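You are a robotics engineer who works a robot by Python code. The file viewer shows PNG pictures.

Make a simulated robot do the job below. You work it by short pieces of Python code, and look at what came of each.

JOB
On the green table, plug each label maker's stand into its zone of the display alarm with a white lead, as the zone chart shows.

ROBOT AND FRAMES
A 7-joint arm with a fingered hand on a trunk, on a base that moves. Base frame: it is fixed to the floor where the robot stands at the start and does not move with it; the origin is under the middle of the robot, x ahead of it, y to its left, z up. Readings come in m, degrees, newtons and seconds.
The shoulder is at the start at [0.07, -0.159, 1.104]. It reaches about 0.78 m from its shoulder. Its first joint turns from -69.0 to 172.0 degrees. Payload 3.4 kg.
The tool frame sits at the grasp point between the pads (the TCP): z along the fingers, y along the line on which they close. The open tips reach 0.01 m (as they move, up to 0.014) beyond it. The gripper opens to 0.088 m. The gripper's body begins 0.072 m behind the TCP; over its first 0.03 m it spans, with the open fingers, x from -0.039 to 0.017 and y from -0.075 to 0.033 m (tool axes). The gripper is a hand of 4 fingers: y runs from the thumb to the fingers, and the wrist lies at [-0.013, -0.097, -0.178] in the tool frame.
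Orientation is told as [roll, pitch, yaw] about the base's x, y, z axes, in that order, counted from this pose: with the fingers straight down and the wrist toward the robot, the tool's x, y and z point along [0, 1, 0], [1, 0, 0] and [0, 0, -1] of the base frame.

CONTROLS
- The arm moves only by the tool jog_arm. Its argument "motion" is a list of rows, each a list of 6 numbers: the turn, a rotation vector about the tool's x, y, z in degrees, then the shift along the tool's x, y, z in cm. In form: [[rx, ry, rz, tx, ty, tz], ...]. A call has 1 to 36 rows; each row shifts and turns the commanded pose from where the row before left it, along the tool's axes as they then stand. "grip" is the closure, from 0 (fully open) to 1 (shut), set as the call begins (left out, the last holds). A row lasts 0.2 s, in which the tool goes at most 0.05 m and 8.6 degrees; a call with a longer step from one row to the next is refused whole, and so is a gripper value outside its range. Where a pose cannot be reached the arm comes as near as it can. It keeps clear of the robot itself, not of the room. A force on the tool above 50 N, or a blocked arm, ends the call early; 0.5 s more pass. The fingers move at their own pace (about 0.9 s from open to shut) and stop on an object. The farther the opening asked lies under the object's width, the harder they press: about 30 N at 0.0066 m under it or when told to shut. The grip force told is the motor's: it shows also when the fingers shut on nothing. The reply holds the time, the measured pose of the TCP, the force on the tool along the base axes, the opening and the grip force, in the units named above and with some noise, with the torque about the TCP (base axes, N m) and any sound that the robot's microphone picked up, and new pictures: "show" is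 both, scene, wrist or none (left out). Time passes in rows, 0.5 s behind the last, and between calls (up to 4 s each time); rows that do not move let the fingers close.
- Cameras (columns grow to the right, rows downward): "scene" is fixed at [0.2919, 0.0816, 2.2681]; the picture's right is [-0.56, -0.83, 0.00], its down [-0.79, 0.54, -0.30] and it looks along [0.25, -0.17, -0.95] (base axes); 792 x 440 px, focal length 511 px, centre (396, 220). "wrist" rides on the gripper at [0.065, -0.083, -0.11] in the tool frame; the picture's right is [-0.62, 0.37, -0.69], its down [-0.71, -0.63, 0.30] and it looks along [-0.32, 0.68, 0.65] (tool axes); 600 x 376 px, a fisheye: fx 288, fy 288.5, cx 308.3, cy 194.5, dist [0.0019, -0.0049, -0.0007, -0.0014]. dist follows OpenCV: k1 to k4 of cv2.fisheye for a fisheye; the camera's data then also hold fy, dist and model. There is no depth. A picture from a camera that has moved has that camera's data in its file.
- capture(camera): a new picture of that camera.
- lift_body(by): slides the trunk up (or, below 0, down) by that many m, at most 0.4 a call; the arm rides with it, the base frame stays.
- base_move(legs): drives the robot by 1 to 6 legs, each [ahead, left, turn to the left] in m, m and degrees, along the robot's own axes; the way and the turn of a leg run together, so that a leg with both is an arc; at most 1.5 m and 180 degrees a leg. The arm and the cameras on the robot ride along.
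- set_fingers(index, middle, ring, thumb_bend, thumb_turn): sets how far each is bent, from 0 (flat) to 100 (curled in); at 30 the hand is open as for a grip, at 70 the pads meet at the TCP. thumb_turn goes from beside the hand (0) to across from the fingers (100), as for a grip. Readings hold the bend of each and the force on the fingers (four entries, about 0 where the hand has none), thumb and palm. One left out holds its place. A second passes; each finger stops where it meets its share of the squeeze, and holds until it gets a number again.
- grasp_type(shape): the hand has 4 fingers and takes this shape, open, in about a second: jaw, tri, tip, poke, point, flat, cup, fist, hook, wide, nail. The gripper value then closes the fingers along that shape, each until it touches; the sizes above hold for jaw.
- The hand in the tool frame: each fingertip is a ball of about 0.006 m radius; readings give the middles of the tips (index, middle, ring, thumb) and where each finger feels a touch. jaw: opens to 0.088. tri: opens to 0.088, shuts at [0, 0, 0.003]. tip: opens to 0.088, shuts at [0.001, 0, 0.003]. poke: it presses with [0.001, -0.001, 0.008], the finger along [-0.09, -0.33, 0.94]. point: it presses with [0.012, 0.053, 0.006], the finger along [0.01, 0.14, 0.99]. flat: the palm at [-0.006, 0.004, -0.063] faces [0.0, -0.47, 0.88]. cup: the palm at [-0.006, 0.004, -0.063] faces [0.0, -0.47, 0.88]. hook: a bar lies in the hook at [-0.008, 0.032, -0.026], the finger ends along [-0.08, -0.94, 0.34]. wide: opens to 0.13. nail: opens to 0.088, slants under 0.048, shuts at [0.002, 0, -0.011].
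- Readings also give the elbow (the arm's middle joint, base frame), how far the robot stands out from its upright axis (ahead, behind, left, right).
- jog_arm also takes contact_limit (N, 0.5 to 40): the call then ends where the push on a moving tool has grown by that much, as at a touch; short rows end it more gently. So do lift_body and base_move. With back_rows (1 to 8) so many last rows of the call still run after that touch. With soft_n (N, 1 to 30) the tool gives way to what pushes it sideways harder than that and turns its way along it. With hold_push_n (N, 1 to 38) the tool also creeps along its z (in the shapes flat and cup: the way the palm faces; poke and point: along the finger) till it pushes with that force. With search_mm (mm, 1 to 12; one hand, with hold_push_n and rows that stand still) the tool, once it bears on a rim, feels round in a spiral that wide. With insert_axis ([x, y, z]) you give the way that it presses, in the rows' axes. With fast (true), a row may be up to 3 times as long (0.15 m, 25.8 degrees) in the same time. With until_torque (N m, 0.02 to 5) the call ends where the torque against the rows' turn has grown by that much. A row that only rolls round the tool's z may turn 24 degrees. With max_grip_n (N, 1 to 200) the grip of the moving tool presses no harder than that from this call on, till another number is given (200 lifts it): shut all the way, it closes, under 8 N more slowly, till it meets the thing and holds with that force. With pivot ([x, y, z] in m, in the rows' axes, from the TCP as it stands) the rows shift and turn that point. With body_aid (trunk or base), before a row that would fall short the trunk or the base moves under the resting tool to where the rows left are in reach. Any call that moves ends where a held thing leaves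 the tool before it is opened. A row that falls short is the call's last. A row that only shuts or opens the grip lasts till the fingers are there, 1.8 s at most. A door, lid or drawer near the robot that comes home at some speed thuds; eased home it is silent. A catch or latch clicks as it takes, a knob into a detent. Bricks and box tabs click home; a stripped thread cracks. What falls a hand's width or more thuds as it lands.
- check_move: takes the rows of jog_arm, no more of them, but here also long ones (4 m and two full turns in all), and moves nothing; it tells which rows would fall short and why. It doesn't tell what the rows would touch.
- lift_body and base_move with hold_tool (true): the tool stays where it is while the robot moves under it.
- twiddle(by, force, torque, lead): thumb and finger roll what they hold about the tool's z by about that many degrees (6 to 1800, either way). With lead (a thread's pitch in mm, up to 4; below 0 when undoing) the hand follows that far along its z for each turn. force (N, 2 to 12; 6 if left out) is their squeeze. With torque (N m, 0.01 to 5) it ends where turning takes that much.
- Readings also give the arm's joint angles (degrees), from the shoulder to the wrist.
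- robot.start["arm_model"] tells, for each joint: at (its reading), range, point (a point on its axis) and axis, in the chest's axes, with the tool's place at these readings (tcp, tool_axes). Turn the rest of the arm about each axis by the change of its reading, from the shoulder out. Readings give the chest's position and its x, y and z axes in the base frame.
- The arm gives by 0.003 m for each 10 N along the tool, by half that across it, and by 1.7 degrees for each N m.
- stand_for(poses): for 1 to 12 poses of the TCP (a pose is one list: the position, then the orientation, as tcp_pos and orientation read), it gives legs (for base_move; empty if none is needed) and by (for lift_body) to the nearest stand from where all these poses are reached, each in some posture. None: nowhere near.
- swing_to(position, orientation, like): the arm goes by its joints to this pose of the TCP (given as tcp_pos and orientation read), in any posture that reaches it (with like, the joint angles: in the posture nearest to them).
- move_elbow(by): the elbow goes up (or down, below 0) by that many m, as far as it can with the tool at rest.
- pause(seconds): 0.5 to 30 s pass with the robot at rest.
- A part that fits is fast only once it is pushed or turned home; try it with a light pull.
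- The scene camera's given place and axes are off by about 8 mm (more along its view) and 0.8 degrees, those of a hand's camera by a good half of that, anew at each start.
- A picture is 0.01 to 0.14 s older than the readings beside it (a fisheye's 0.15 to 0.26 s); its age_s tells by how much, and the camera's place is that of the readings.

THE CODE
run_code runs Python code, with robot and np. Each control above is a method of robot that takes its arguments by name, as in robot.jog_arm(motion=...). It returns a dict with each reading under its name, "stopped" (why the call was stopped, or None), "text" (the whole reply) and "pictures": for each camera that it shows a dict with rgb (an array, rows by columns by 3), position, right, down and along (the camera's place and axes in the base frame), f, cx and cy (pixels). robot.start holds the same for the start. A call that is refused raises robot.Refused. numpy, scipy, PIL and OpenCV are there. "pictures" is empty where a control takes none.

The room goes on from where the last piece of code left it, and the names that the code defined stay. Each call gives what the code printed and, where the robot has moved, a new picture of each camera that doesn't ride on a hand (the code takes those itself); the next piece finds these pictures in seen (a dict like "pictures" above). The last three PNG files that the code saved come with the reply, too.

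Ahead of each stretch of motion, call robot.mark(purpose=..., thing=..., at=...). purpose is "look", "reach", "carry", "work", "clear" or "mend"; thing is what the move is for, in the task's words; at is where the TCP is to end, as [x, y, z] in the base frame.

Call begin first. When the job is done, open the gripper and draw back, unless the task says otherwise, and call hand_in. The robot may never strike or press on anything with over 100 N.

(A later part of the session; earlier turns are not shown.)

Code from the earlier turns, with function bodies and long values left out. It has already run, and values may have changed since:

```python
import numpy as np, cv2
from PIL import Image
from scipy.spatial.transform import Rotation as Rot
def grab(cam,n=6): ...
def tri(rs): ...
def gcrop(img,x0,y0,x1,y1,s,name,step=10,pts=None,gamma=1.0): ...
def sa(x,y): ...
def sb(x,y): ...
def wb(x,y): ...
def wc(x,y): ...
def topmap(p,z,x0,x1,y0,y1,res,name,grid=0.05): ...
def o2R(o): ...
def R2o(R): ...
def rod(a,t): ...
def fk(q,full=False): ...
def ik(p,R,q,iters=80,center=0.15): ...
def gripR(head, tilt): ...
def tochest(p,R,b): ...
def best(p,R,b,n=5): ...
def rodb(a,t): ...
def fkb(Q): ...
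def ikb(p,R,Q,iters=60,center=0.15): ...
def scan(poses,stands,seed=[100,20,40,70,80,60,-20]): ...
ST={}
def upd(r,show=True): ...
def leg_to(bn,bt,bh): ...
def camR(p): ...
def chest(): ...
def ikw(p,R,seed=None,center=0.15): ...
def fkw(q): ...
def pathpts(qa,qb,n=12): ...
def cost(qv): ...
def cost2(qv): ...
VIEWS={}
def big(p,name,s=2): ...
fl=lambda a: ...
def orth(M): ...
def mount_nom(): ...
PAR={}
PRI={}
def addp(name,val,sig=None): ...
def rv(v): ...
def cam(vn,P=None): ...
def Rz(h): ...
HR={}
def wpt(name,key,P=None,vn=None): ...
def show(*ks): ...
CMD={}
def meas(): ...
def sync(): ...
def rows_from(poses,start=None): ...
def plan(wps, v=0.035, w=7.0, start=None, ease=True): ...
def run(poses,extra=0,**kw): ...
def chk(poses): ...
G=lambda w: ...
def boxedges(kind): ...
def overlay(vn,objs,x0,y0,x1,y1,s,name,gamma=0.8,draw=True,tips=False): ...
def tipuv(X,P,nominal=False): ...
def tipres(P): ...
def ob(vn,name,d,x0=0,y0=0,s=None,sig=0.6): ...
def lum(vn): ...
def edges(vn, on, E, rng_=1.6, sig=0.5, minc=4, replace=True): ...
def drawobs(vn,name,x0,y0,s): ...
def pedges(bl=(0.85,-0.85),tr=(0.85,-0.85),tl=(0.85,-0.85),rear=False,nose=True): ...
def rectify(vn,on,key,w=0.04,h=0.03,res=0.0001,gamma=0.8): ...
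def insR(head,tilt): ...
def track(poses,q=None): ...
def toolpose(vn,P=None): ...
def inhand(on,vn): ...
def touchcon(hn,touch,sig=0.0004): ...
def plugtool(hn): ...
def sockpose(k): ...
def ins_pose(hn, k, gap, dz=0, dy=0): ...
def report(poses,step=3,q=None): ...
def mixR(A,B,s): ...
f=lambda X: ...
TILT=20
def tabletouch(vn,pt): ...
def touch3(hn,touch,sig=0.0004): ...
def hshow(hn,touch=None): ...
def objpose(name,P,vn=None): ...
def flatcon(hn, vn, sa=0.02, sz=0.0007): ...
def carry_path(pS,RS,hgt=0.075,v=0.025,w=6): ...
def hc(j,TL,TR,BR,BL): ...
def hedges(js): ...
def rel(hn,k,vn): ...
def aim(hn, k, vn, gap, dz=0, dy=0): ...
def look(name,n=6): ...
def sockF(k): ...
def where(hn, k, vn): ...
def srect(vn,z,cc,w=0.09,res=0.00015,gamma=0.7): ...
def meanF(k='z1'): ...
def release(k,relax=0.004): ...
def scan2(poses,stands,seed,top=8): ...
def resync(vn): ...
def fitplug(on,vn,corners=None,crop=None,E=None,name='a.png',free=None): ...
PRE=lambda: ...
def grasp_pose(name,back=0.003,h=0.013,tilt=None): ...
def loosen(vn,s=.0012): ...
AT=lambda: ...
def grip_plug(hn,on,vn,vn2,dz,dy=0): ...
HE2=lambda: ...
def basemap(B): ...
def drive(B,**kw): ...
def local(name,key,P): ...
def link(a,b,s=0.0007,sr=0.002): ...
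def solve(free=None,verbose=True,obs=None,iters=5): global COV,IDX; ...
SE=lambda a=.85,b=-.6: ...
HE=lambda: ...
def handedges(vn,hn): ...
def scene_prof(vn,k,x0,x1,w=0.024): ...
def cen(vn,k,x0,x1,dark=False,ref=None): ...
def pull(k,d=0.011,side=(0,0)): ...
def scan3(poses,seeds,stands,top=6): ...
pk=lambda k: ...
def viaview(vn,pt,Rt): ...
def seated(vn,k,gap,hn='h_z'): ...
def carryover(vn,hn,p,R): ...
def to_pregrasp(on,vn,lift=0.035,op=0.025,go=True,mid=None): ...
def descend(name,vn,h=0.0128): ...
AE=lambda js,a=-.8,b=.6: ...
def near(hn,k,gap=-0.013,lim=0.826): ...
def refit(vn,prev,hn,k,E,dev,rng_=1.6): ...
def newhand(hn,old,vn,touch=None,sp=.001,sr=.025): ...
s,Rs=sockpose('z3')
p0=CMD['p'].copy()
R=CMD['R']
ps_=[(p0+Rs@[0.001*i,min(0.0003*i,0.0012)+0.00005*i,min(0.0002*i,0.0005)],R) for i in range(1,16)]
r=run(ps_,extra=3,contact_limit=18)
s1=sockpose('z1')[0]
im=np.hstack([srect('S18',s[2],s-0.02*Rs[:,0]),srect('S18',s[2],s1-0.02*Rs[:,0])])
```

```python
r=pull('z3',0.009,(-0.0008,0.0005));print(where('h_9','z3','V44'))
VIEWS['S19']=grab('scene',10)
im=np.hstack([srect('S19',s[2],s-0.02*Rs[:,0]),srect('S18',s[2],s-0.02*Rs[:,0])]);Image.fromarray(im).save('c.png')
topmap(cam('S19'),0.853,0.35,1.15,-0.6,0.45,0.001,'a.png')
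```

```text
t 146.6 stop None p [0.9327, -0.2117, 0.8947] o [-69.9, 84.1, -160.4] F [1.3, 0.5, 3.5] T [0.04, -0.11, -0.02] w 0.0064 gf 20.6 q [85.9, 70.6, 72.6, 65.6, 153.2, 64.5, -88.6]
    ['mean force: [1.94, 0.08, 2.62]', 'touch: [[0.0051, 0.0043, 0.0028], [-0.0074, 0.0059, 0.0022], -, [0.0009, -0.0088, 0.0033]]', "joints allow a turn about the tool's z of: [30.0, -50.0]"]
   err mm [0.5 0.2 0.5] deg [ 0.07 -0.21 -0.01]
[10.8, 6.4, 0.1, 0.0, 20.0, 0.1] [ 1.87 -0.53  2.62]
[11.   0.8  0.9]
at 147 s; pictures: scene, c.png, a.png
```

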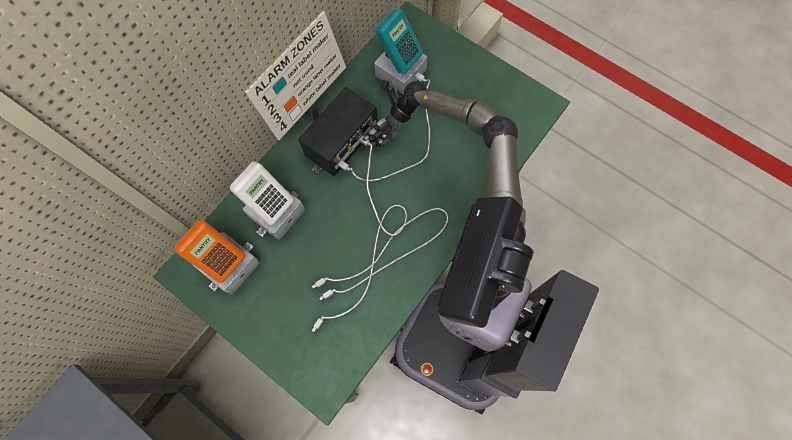

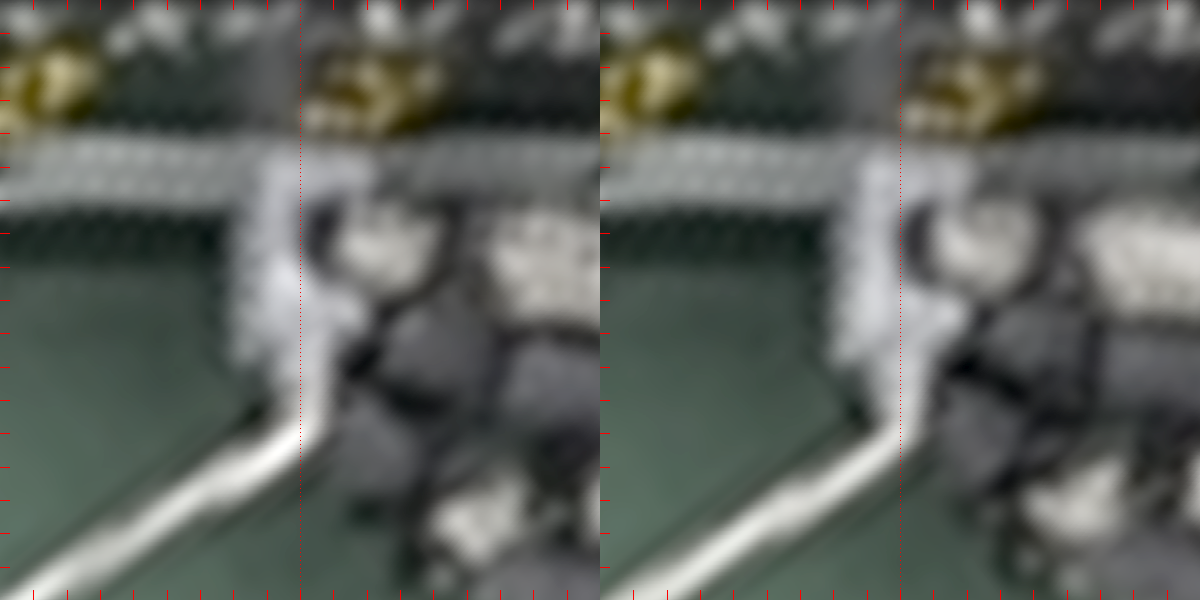

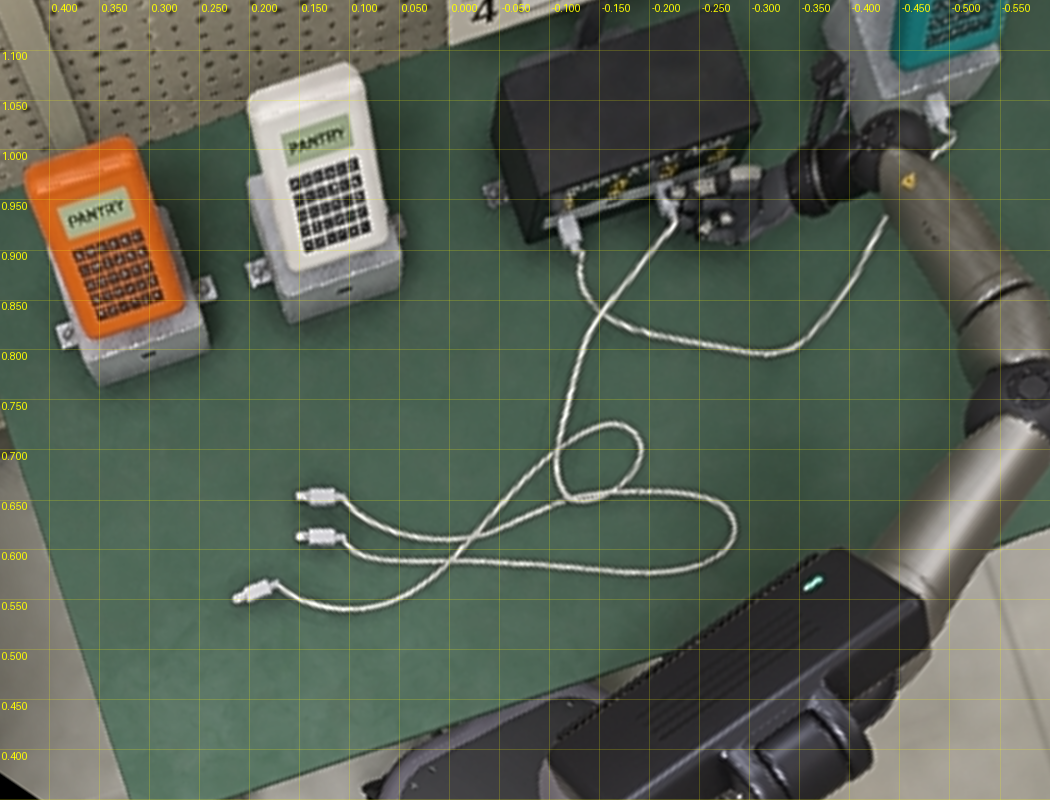

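```python
r=release('z3',0.0015)
look('V47');resync('V47');big(VIEWS['V47'],'a.png')
VIEWS['S20']=grab('scene',10)
topmap(cam('S20'),0.853,0.5,0.85,-0.32,0.25,0.0005,'b.png')
print(PAR['B1'],PAR['A1'],PAR['A2'])
ps_=to_pregrasp('B1','V48',lift=0.06,go=False)
```

```text
t 148.7 stop None p [0.9112, -0.2565, 0.9104] o [-69.8, 83.8, -160.2] F [0.8, 0.4, -0.1] T [0.02, -0.01, -0.04] w 0.0266 gf 0.1 q [88.8, 79.3, 72.6, 71.2, 150.2, 68.1, -88.0]
    ["joints allow a turn about the tool's z of: [40.0, -40.0]"]
   err mm [ 0.5  0.4 -1.8] deg [-0.04  0.07  0.09]
[0.1, 0.0, 0.0, 0.0, 0.0, 0.0]
[0.5576 0.192  1.9485] [0.652  0.1276 1.5483] [0.6119 0.1279 1.5719]
0 [ 0.904  -0.2473  0.9164] n0.781 t-0.519 hand zmin 0.033 nmax 0.816 [ 88.  80.  75.  74. 148.  67. -87.] 0.0 elb [ 0.63 -0.49  1.1 ]
4 [ 0.8375 -0.164   0.9588] n0.744 t-0.419 hand zmin 0.082 nmax 0.782 [ 95.  85.  79. 102. 128.  58. -74.] 0.0 elb [ 0.61 -0.51  1.11]
8 [ 0.774  -0.0845  0.966 ] n0.708 t-0.323 hand zmin 0.104 nmax 0.742 [100.  78.  79. 119. 105.  53. -66.] 0.0 elb [ 0.64 -0.49  1.12]
12 [ 0.7111 -0.0057  0.969 ] n0.673 t-0.229 hand zmin 0.128 nmax 0.721 [105.  62.  77. 128.  82.  56. -54.] 0.0 elb [ 0.68 -0.42  1.15]
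16 [0.6406 0.0826 0.955 ] n0.634 t-0.123 hand zmin 0.132 nmax 0.681 [109.  34.  74. 127.  65.  63. -43.] 0.0 elb [ 0.71 -0.3   1.18]
20 [0.5689 0.1725 0.9125] n0.594 t-0.015 hand zmin 0.103 nmax 0.631 [108.   2.  70. 113.  57.  69. -43.] 0.0 elb [ 0.67 -0.15  1.19]
21 [0.562  0.1811 0.908 ] n0.590 t-0.004 hand zmin 0.099 nmax 0.626 [108.  -1.  70. 111.  56.  70. -44.] 0.0 elb [ 0.66 -0.14  1.19]
24 every row is in reach
fingertips at the last pose, as now bent (base frame): [[0.573, 0.201, 0.863], [0.578, 0.188, 0.859], [0.565, 0.15, 0.9], [0.539, 0.179, 0.861]]
at 149 s; pictures: scene, a.png, b.png
```

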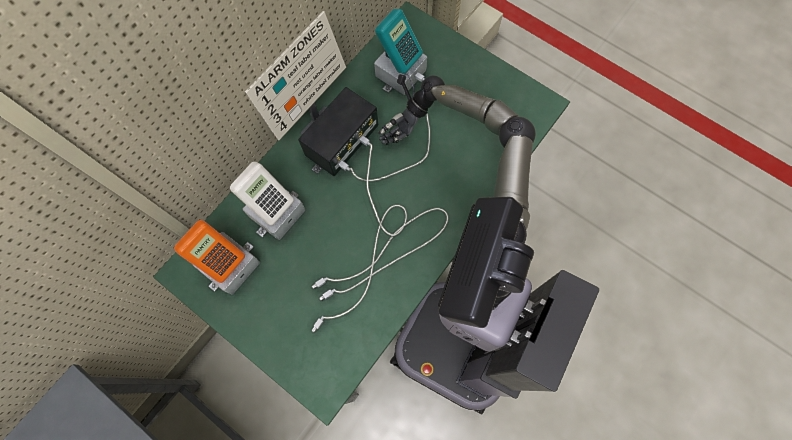

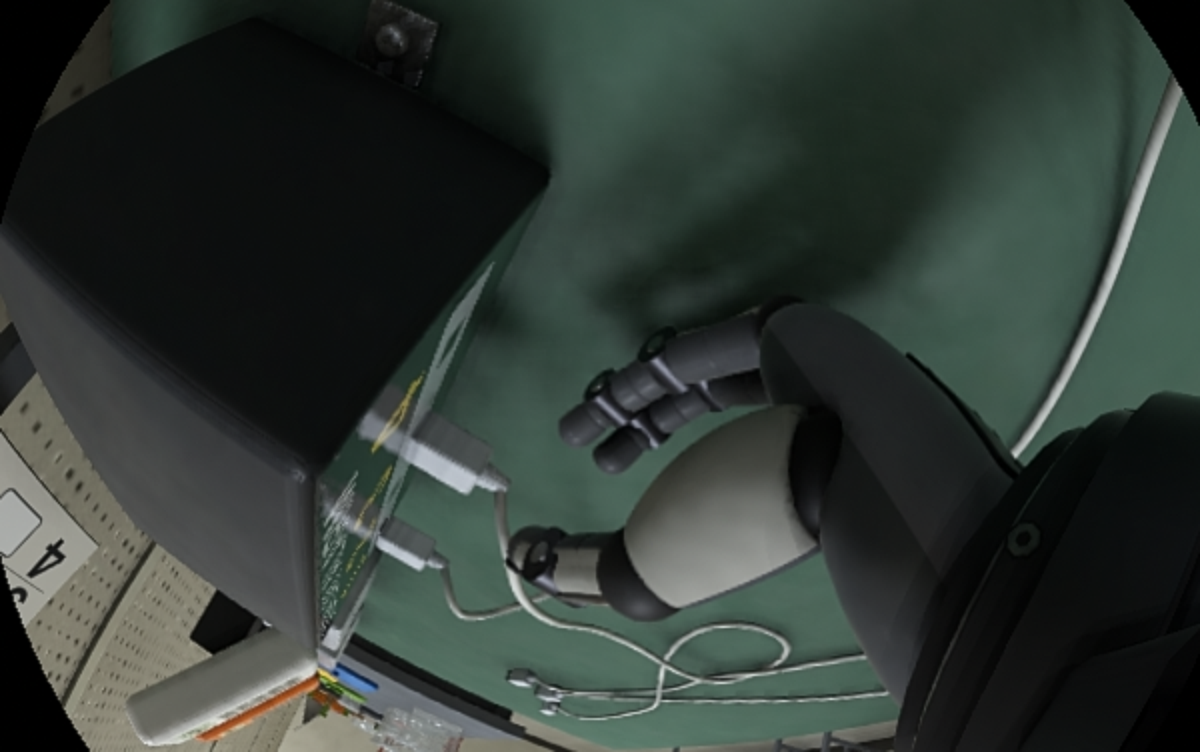

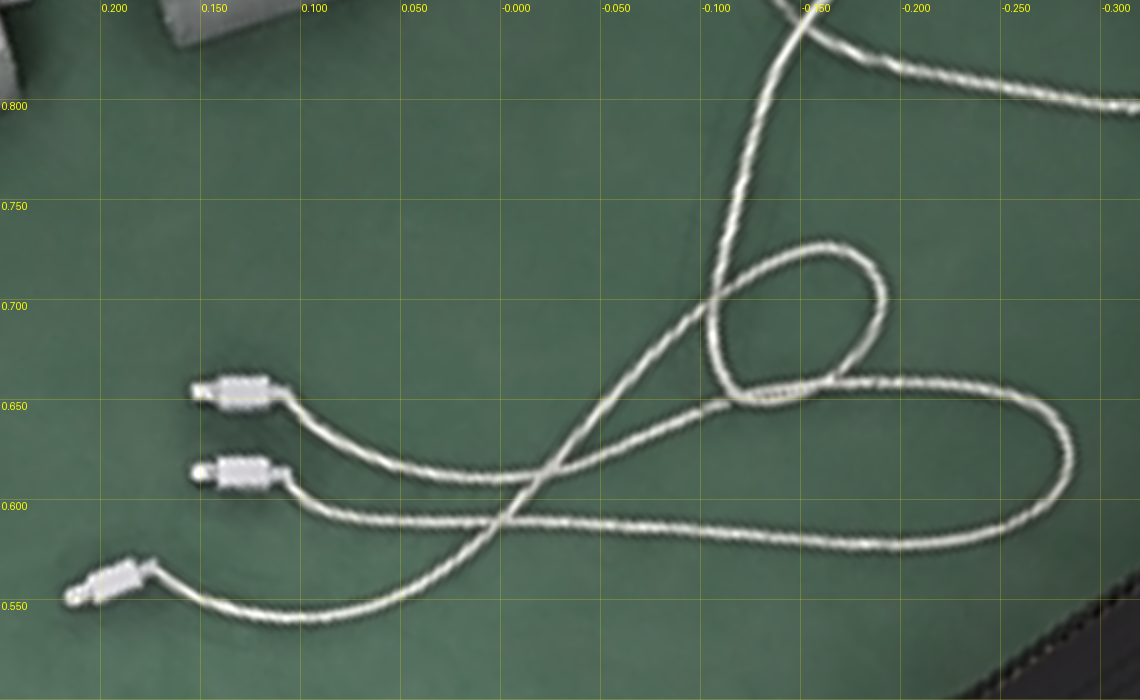

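```python
gcrop(VIEWS['V47']['rgb'],300,295,440,365,8,'a.png',step=10,gamma=0.8)
gcrop(VIEWS['V42']['rgb'],275,280,415,350,8,'b.png',step=10,gamma=0.8)
topmap(cam('S20'),0.853,0.56,0.76,-0.24,0.04,0.00025,'c.png')
```

```text
at 149 s; pictures: a.png, b.png, c.png
```

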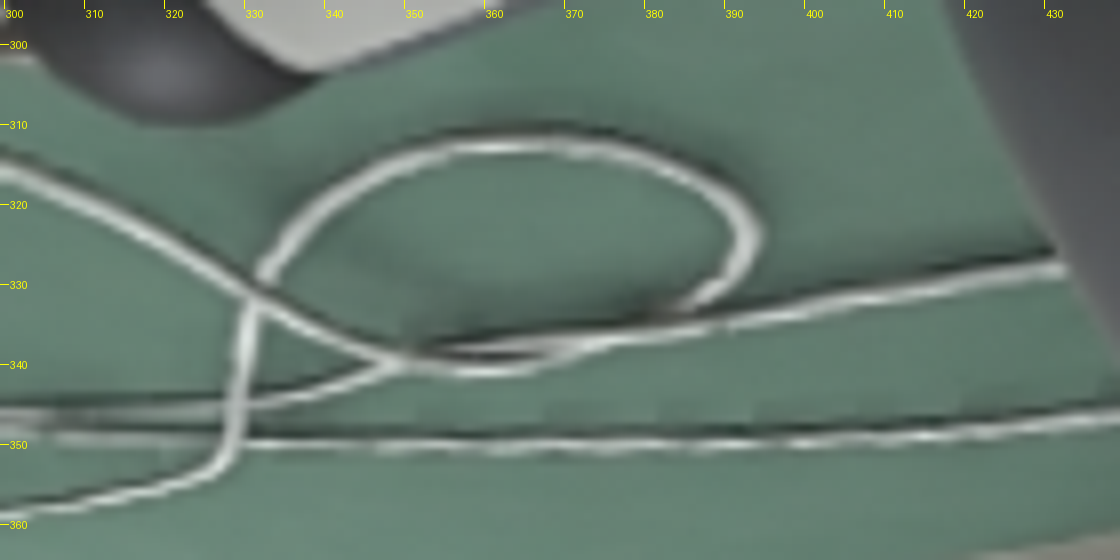

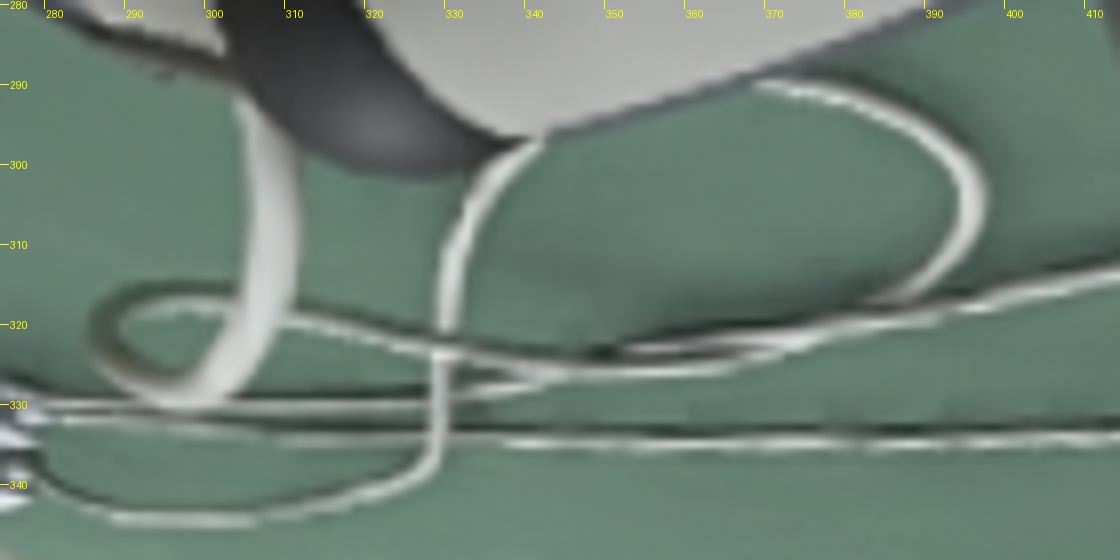

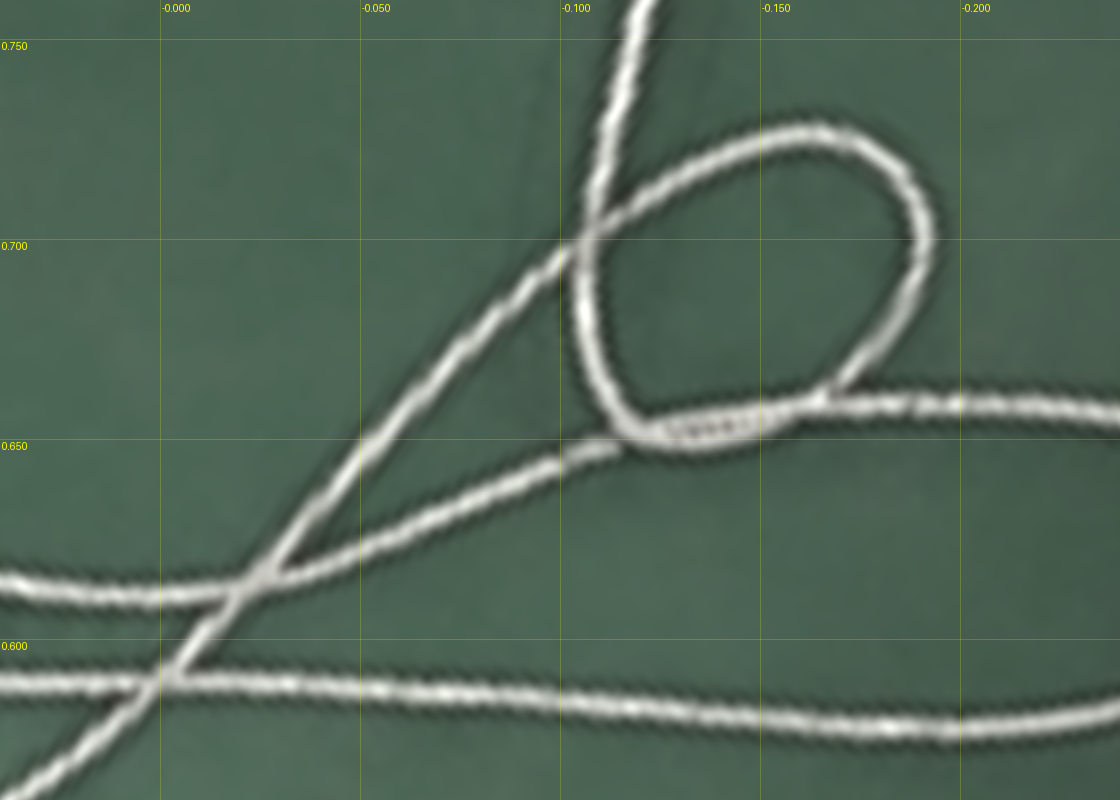

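```python
addp('B1b',PAR['B1'].copy(),[.02,.02,.3])
ps_=to_pregrasp('B1b','V48',lift=0.06,op=0.025,go='other plug of the second white lead')
```

```text
0 [ 0.904  -0.2473  0.9164] n0.781 t-0.519 hand zmin 0.033 nmax 0.816 [ 88.  80.  75.  74. 148.  67. -87.] 0.0 elb [ 0.63 -0.49  1.1 ]
4 [ 0.8375 -0.164   0.9588] n0.744 t-0.419 hand zmin 0.082 nmax 0.782 [ 95.  85.  79. 102. 128.  58. -74.] 0.0 elb [ 0.61 -0.51  1.11]
8 [ 0.774  -0.0845  0.966 ] n0.708 t-0.323 hand zmin 0.104 nmax 0.742 [100.  78.  79. 119. 105.  53. -66.] 0.0 elb [ 0.64 -0.49  1.12]
12 [ 0.7111 -0.0057  0.969 ] n0.673 t-0.229 hand zmin 0.128 nmax 0.721 [105.  62.  77. 128.  82.  56. -54.] 0.0 elb [ 0.68 -0.42  1.15]
16 [0.6406 0.0826 0.955 ] n0.634 t-0.123 hand zmin 0.132 nmax 0.681 [109.  34.  74. 127.  65.  63. -43.] 0.0 elb [ 0.71 -0.3   1.18]
20 [0.5689 0.1725 0.9125] n0.594 t-0.015 hand zmin 0.103 nmax 0.631 [108.   2.  70. 113.  57.  69. -43.] 0.0 elb [ 0.67 -0.15  1.19]
21 [0.562  0.1811 0.908 ] n0.590 t-0.004 hand zmin 0.099 nmax 0.626 [108.  -1.  70. 111.  56.  70. -44.] 0.0 elb [ 0.66 -0.14  1.19]
24 every row is in reach
fingertips at the last pose, as now bent (base frame): [[0.573, 0.201, 0.863], [0.578, 0.188, 0.859], [0.565, 0.15, 0.9], [0.539, 0.179, 0.861]]
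t 153.9 stop None p [0.5605, 0.1796, 0.9104] o [20.1, -0.1, 22.0] F [-0.3, 0.1, -0.5] T [-0.01, 0.01, 0.02] w 0.0248 gf 0.1 q [107.8, 0.2, 71.3, 112.0, 56.2, 71.1, -44.5]
    ['mean force: [-0.13, 0.05, -0.11]', "joints allow a turn about the tool's z of: [260.0, -250.0]"]
   err mm [-1.5 -1.5  2.4] deg [ 0.13 -0.06  0.36]
[[0.0067, 0.0192, 0.0039], [-0.0071, 0.0189, 0.0034], [-0.0213, -0.0058, -0.0464], [0.001, -0.0194, 0.0032]] [0.6676, -0.1359, 1.1838]
a.png crop 195 195 9
at 154 s; pictures: scene, a.png, b.png
```

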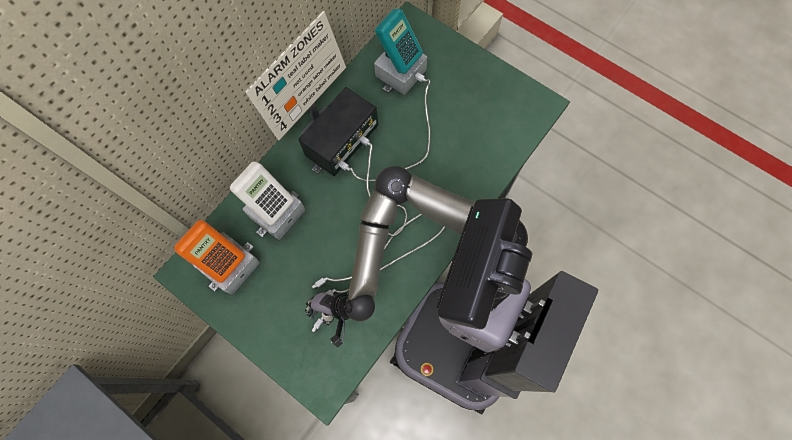

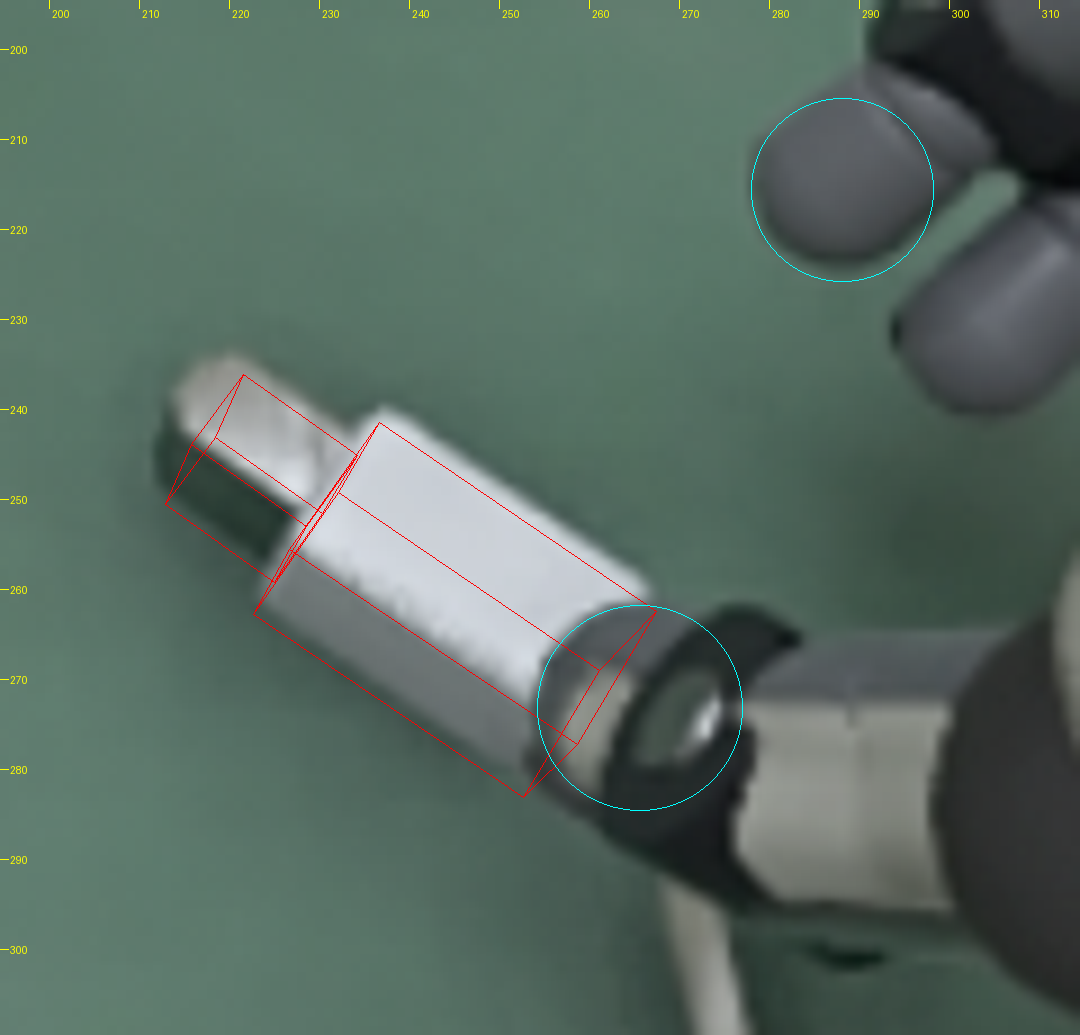

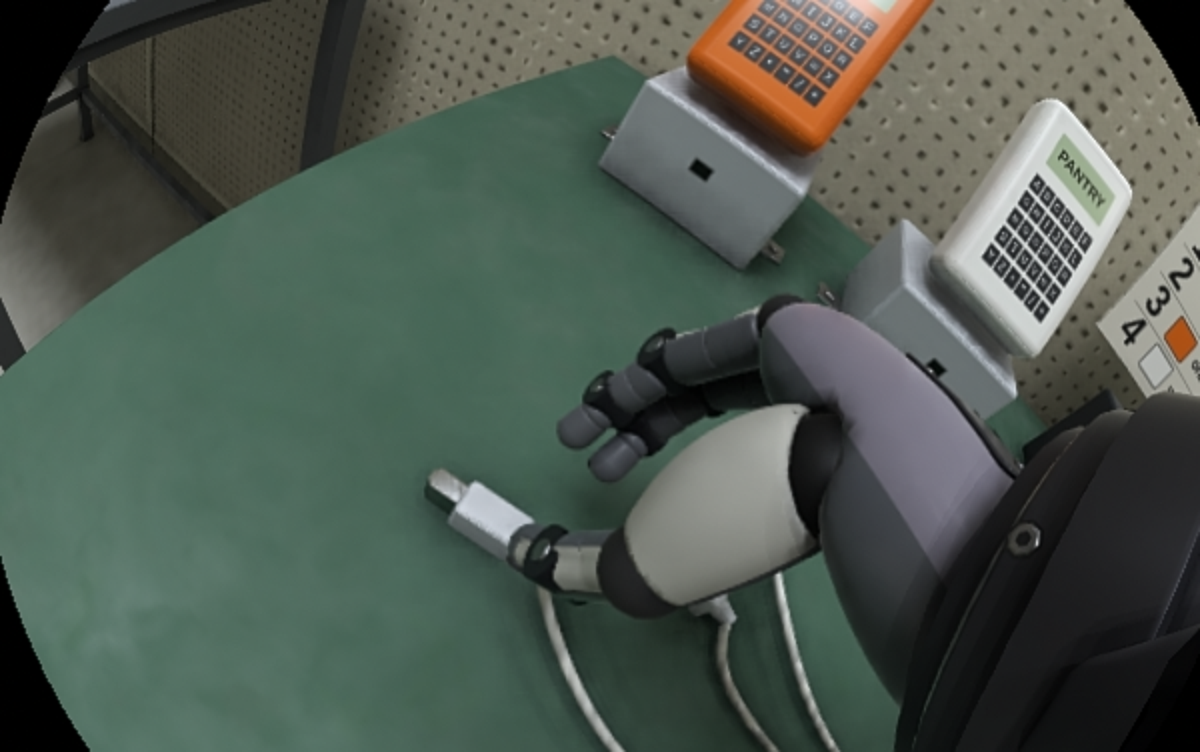

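```python
addp('v_V48',PAR['v_V39'].copy(),[.002]*3+[.003]*3);PRI['v_V48']=(PAR['v_V39'].copy(),np.array([.0012]*3+[.003]*3))
fitplug('B1b','V48',dict(FRT=(385,402),FLT=(297,545),FLB=(257,598),RRT=(652,583)),(195,195,9),PRE())
print(PAR['B1b'],np.degrees(PAR['B1b'][2]),PAR['v_V48'],PAR['lift'],PAR['zt'])
```

```text
V48/B1b:0.8
a.png crop 190 216 9
[0.5572 0.1924 1.9571] 112.13588541682726 [-0.0006  0.     -0.0016 -0.0024  0.0036 -0.0001] [0.0005] [0.85]
at 154 s; pictures: a.png
```

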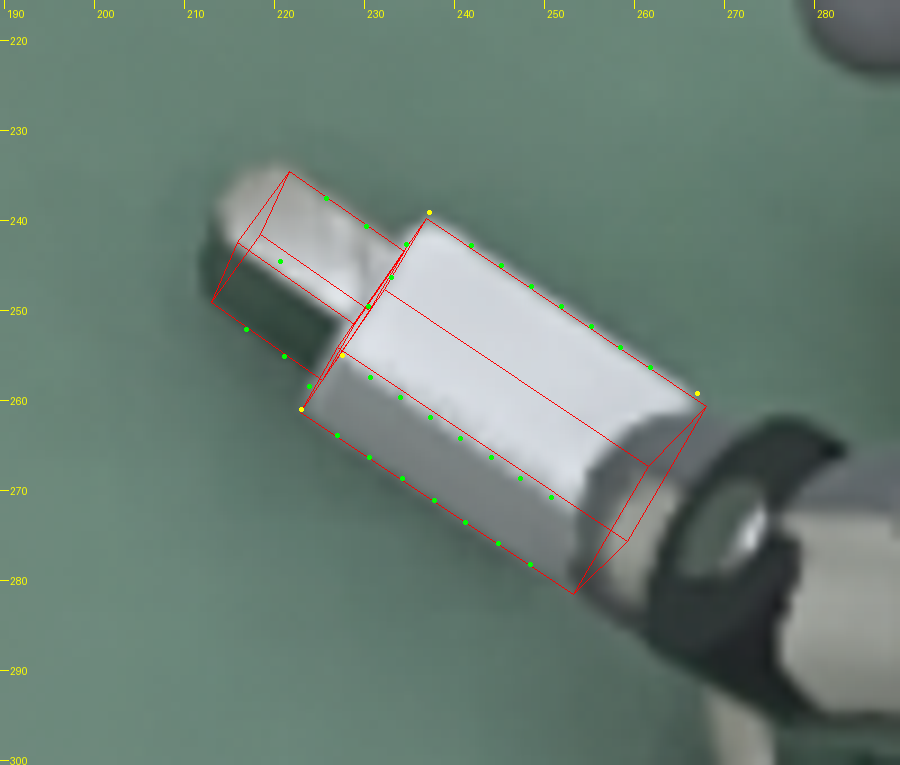

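```python
r=descend('B1b','V48',h=0.0126)
look('V49');resync('V49');addp('v_V49',PAR['v_V48'].copy(),[.002]*3+[.003]*3);loosen('V49',.002);link('V48','V49')
for it in range(3):
    edges('V49','B1b',AT(),rng_=2.5 if it==0 else 1.6);solve(['B1b','v_V48','v_V49'],verbose=it==2)
p,R=inhand('B1b','V49');print(p,np.degrees(Rot.from_matrix(gripR(0,TILT)@R).as_rotvec()),toolpose('V49')[0])
overlay('V49',['B1b'],225,180,335,290,9,'a.png',tips=True);drawobs('V49','a.png',225,180,9)
```

```text
[0.5593 0.1885 0.8642]
t 156.8 stop None p [0.5597, 0.1874, 0.8631] o [20.2, -0.1, 22.0] F [-0.7, -0.7, 0.9] T [-0.02, 0.02, 0.0] w 0.0248 gf 0.1 q [101.8, -3.3, 66.3, 108.0, 49.4, 69.4, -41.3]
    ['touch: [-, [-0.0113, 0.0175, 0.0102], -, -]', "joints allow a turn about the tool's z of: [270.0, -250.0]"]
   err mm [ 0.4 -1.1 -1.1] deg [ 0.08  0.19 -0.14]
[0.0, 1.0, 0.1, 0.0, 0.0, 0.1] [[0.0067, 0.0192, 0.0039], [-0.0063, 0.018, 0.0029], [-0.0213, -0.0058, -0.0464], [0.001, -0.0194, 0.0032]]
V48/B1b:0.8 V49/B1b:1.3 lV48V49:0.7
[0.0039 0.0013 0.0053] [-0.0977  0.1618 -0.3986] [0.5585 0.1872 0.8615]
a.png crop 225 180 9
at 157 s; pictures: scene, a.png
```

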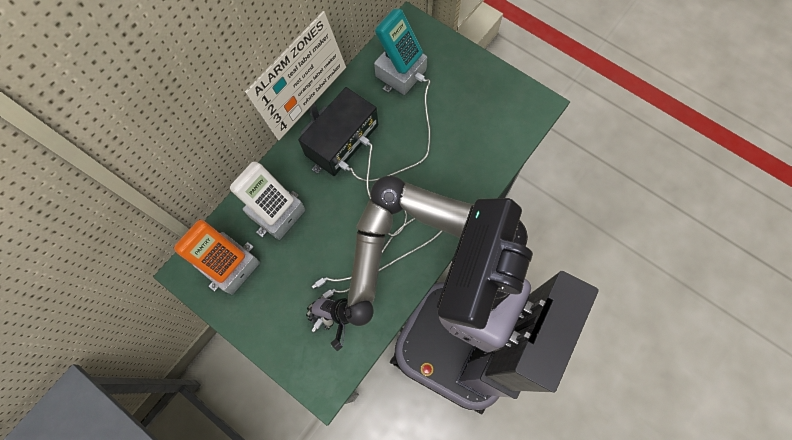

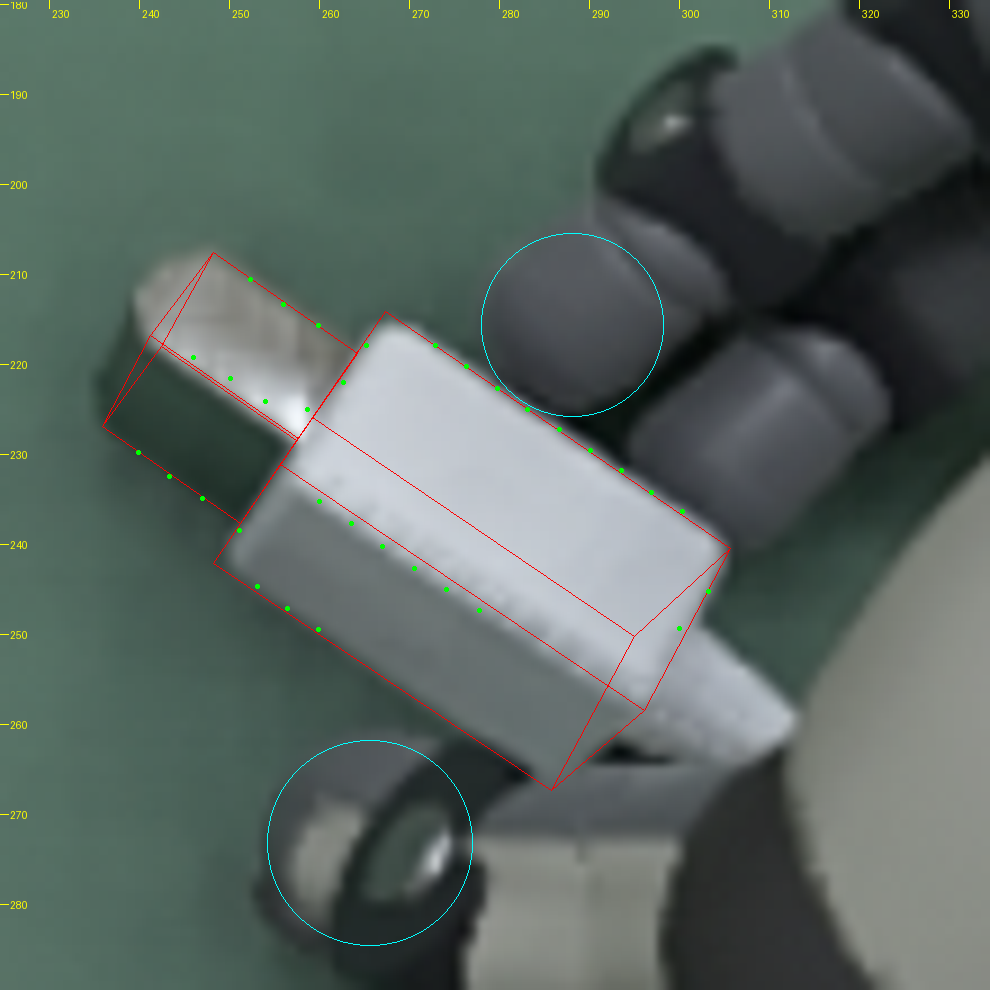

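```python
CMD_=CMD['p'].copy()
p,R=inhand('B1b','V49')
r=run([(CMD['p']+0.002*CMD['R'][:,1]+0.0006*CMD['R'][:,0]*[1,1,0],CMD['R'])],extra=5,grip=1.0,max_grip_n=20)
print(r['finger forces'],r['fingertips']);look('V50');resync('V50')
HR['h_10']=gripR(0,TILT).T.copy();addp('h_10',PAR['h_6'].copy(),[.004]*3+[.1]*3)
addp('v_V50',PAR['v_V49'].copy(),[.0012]*3+[.003]*3)
overlay('V50',['h_10'],225,180,335,290,10,'b.png',tips=True)
```

```text
t 158.5 stop None p [0.561, 0.189, 0.8624] o [20.2, 0.0, 22.0] F [-0.7, -0.4, -0.1] T [0.02, -0.03, -0.02] w 0.0077 gf 20.1 q [101.8, -3.3, 66.3, 107.5, 49.6, 69.1, -41.7]
    ['mean force: [0.0, 0.0, 0.2]', 'touch: [[0.0069, 0.0057, 0.0033], [-0.0066, 0.0074, 0.0034], -, [0.0001, -0.0065, 0.0013]]', "joints allow a turn about the tool's z of: [270.0, -250.0]"]
   err mm [-0.1 -0.  -0.8] deg [ 0.01  0.05 -0.02]
[9.7, 9.0, 0.0, 0.1, 18.6, 0.0] [[0.007, 0.0097, 0.0027], [-0.0063, 0.011, 0.0032], [-0.0206, -0.0056, -0.0517], [-0.0001, -0.0114, 0.0017]]
b.png crop 225 180 10
at 159 s; pictures: scene, b.png
```

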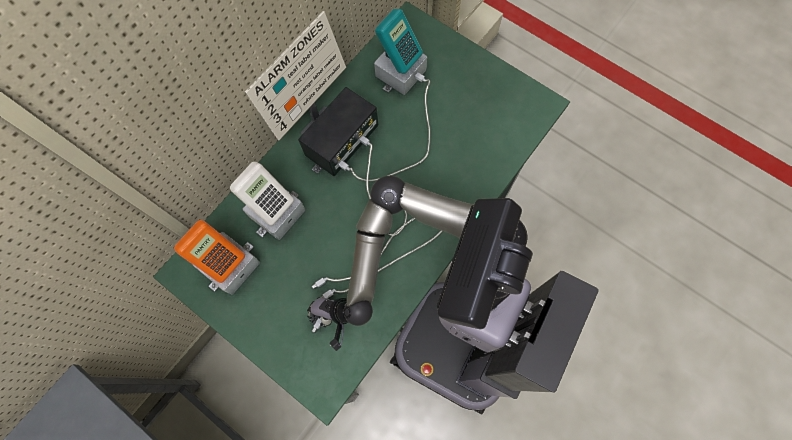

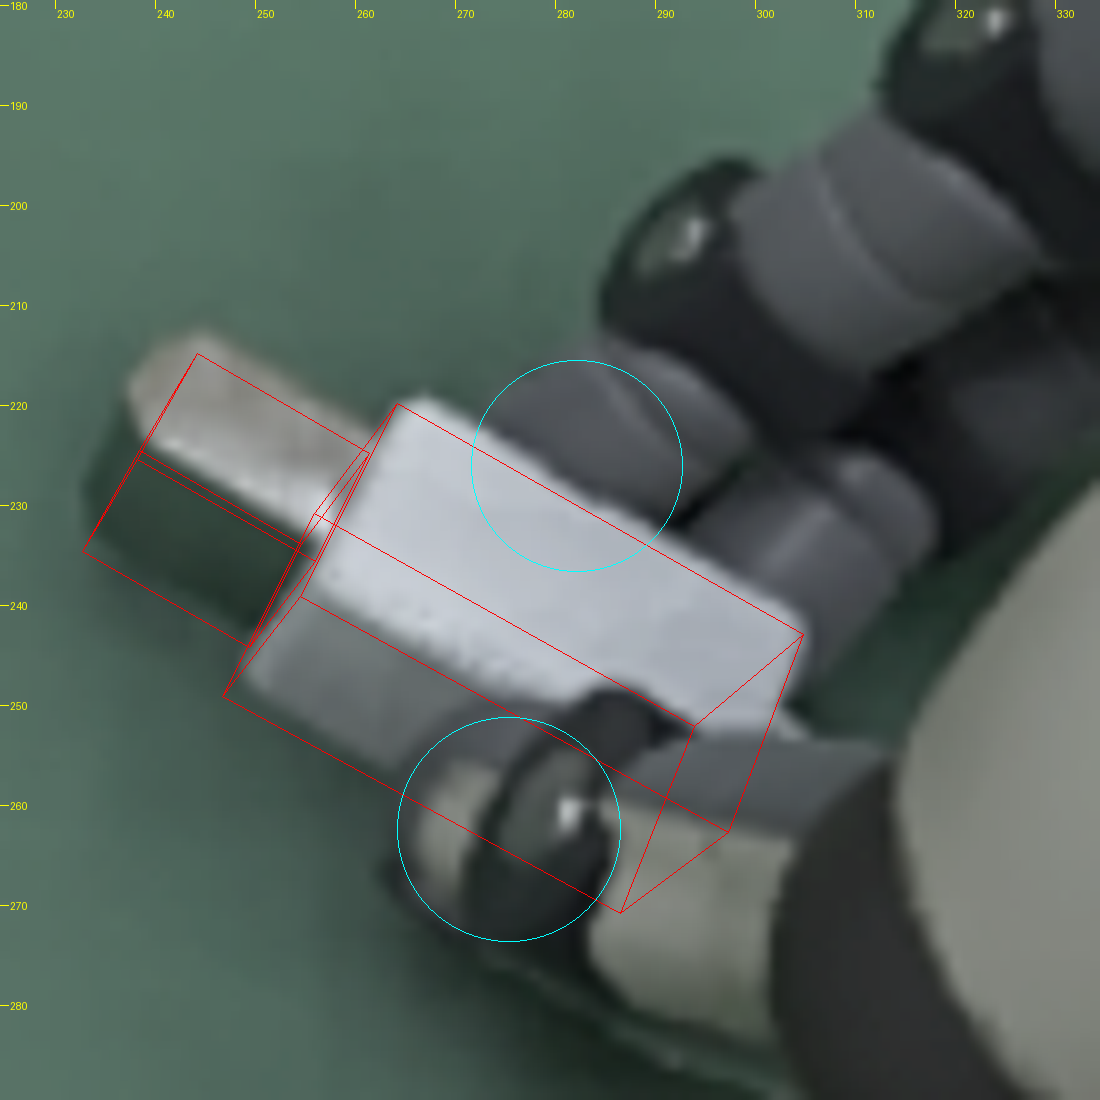

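```python
touch3('h_10',ST['touch']); flatcon('h_10','V50',sz=0.001)
fitplug('h_10','V50',dict(FRT=(412,385),FLT=(315,590),FLB=(236,677),RRT=(815,615)),(225,180,10),HE2(),free=['h_10']); hshow('h_10')
near('h_10','orange',lim=0.80)
gcrop(VIEWS['V48']['rgb'],410,30,580,220,6,'b.png',step=10)
gcrop(VIEWS['S20']['rgb'],220,150,320,250,10,'c.png',step=10)
```

```text
V50/h_10:0.7 th_10:0.7 fh_10:0.5
a.png crop 221 200 9
h_10 pos [ 0.003  -0.0006  0.005 ] rot (roll,pitch,yaw) [-1.3 -0.4  5.5] contacts in plug [array([ 2.5, -6.6,  2.8]), array([-10.3,  -7. ,  -1.9]), array([-3.4,  6.2,  2.6])]
[ 0.068 -0.093 -0.124] n 0.850 t -0.111 z 0.978
[ 0.01   0.035 -0.04 ] n 0.812 t -0.009 z 0.855
[ 0.017  0.033 -0.075] n 0.806 t -0.044 z 0.857
at 159 s; pictures: a.png, b.png, c.png
```

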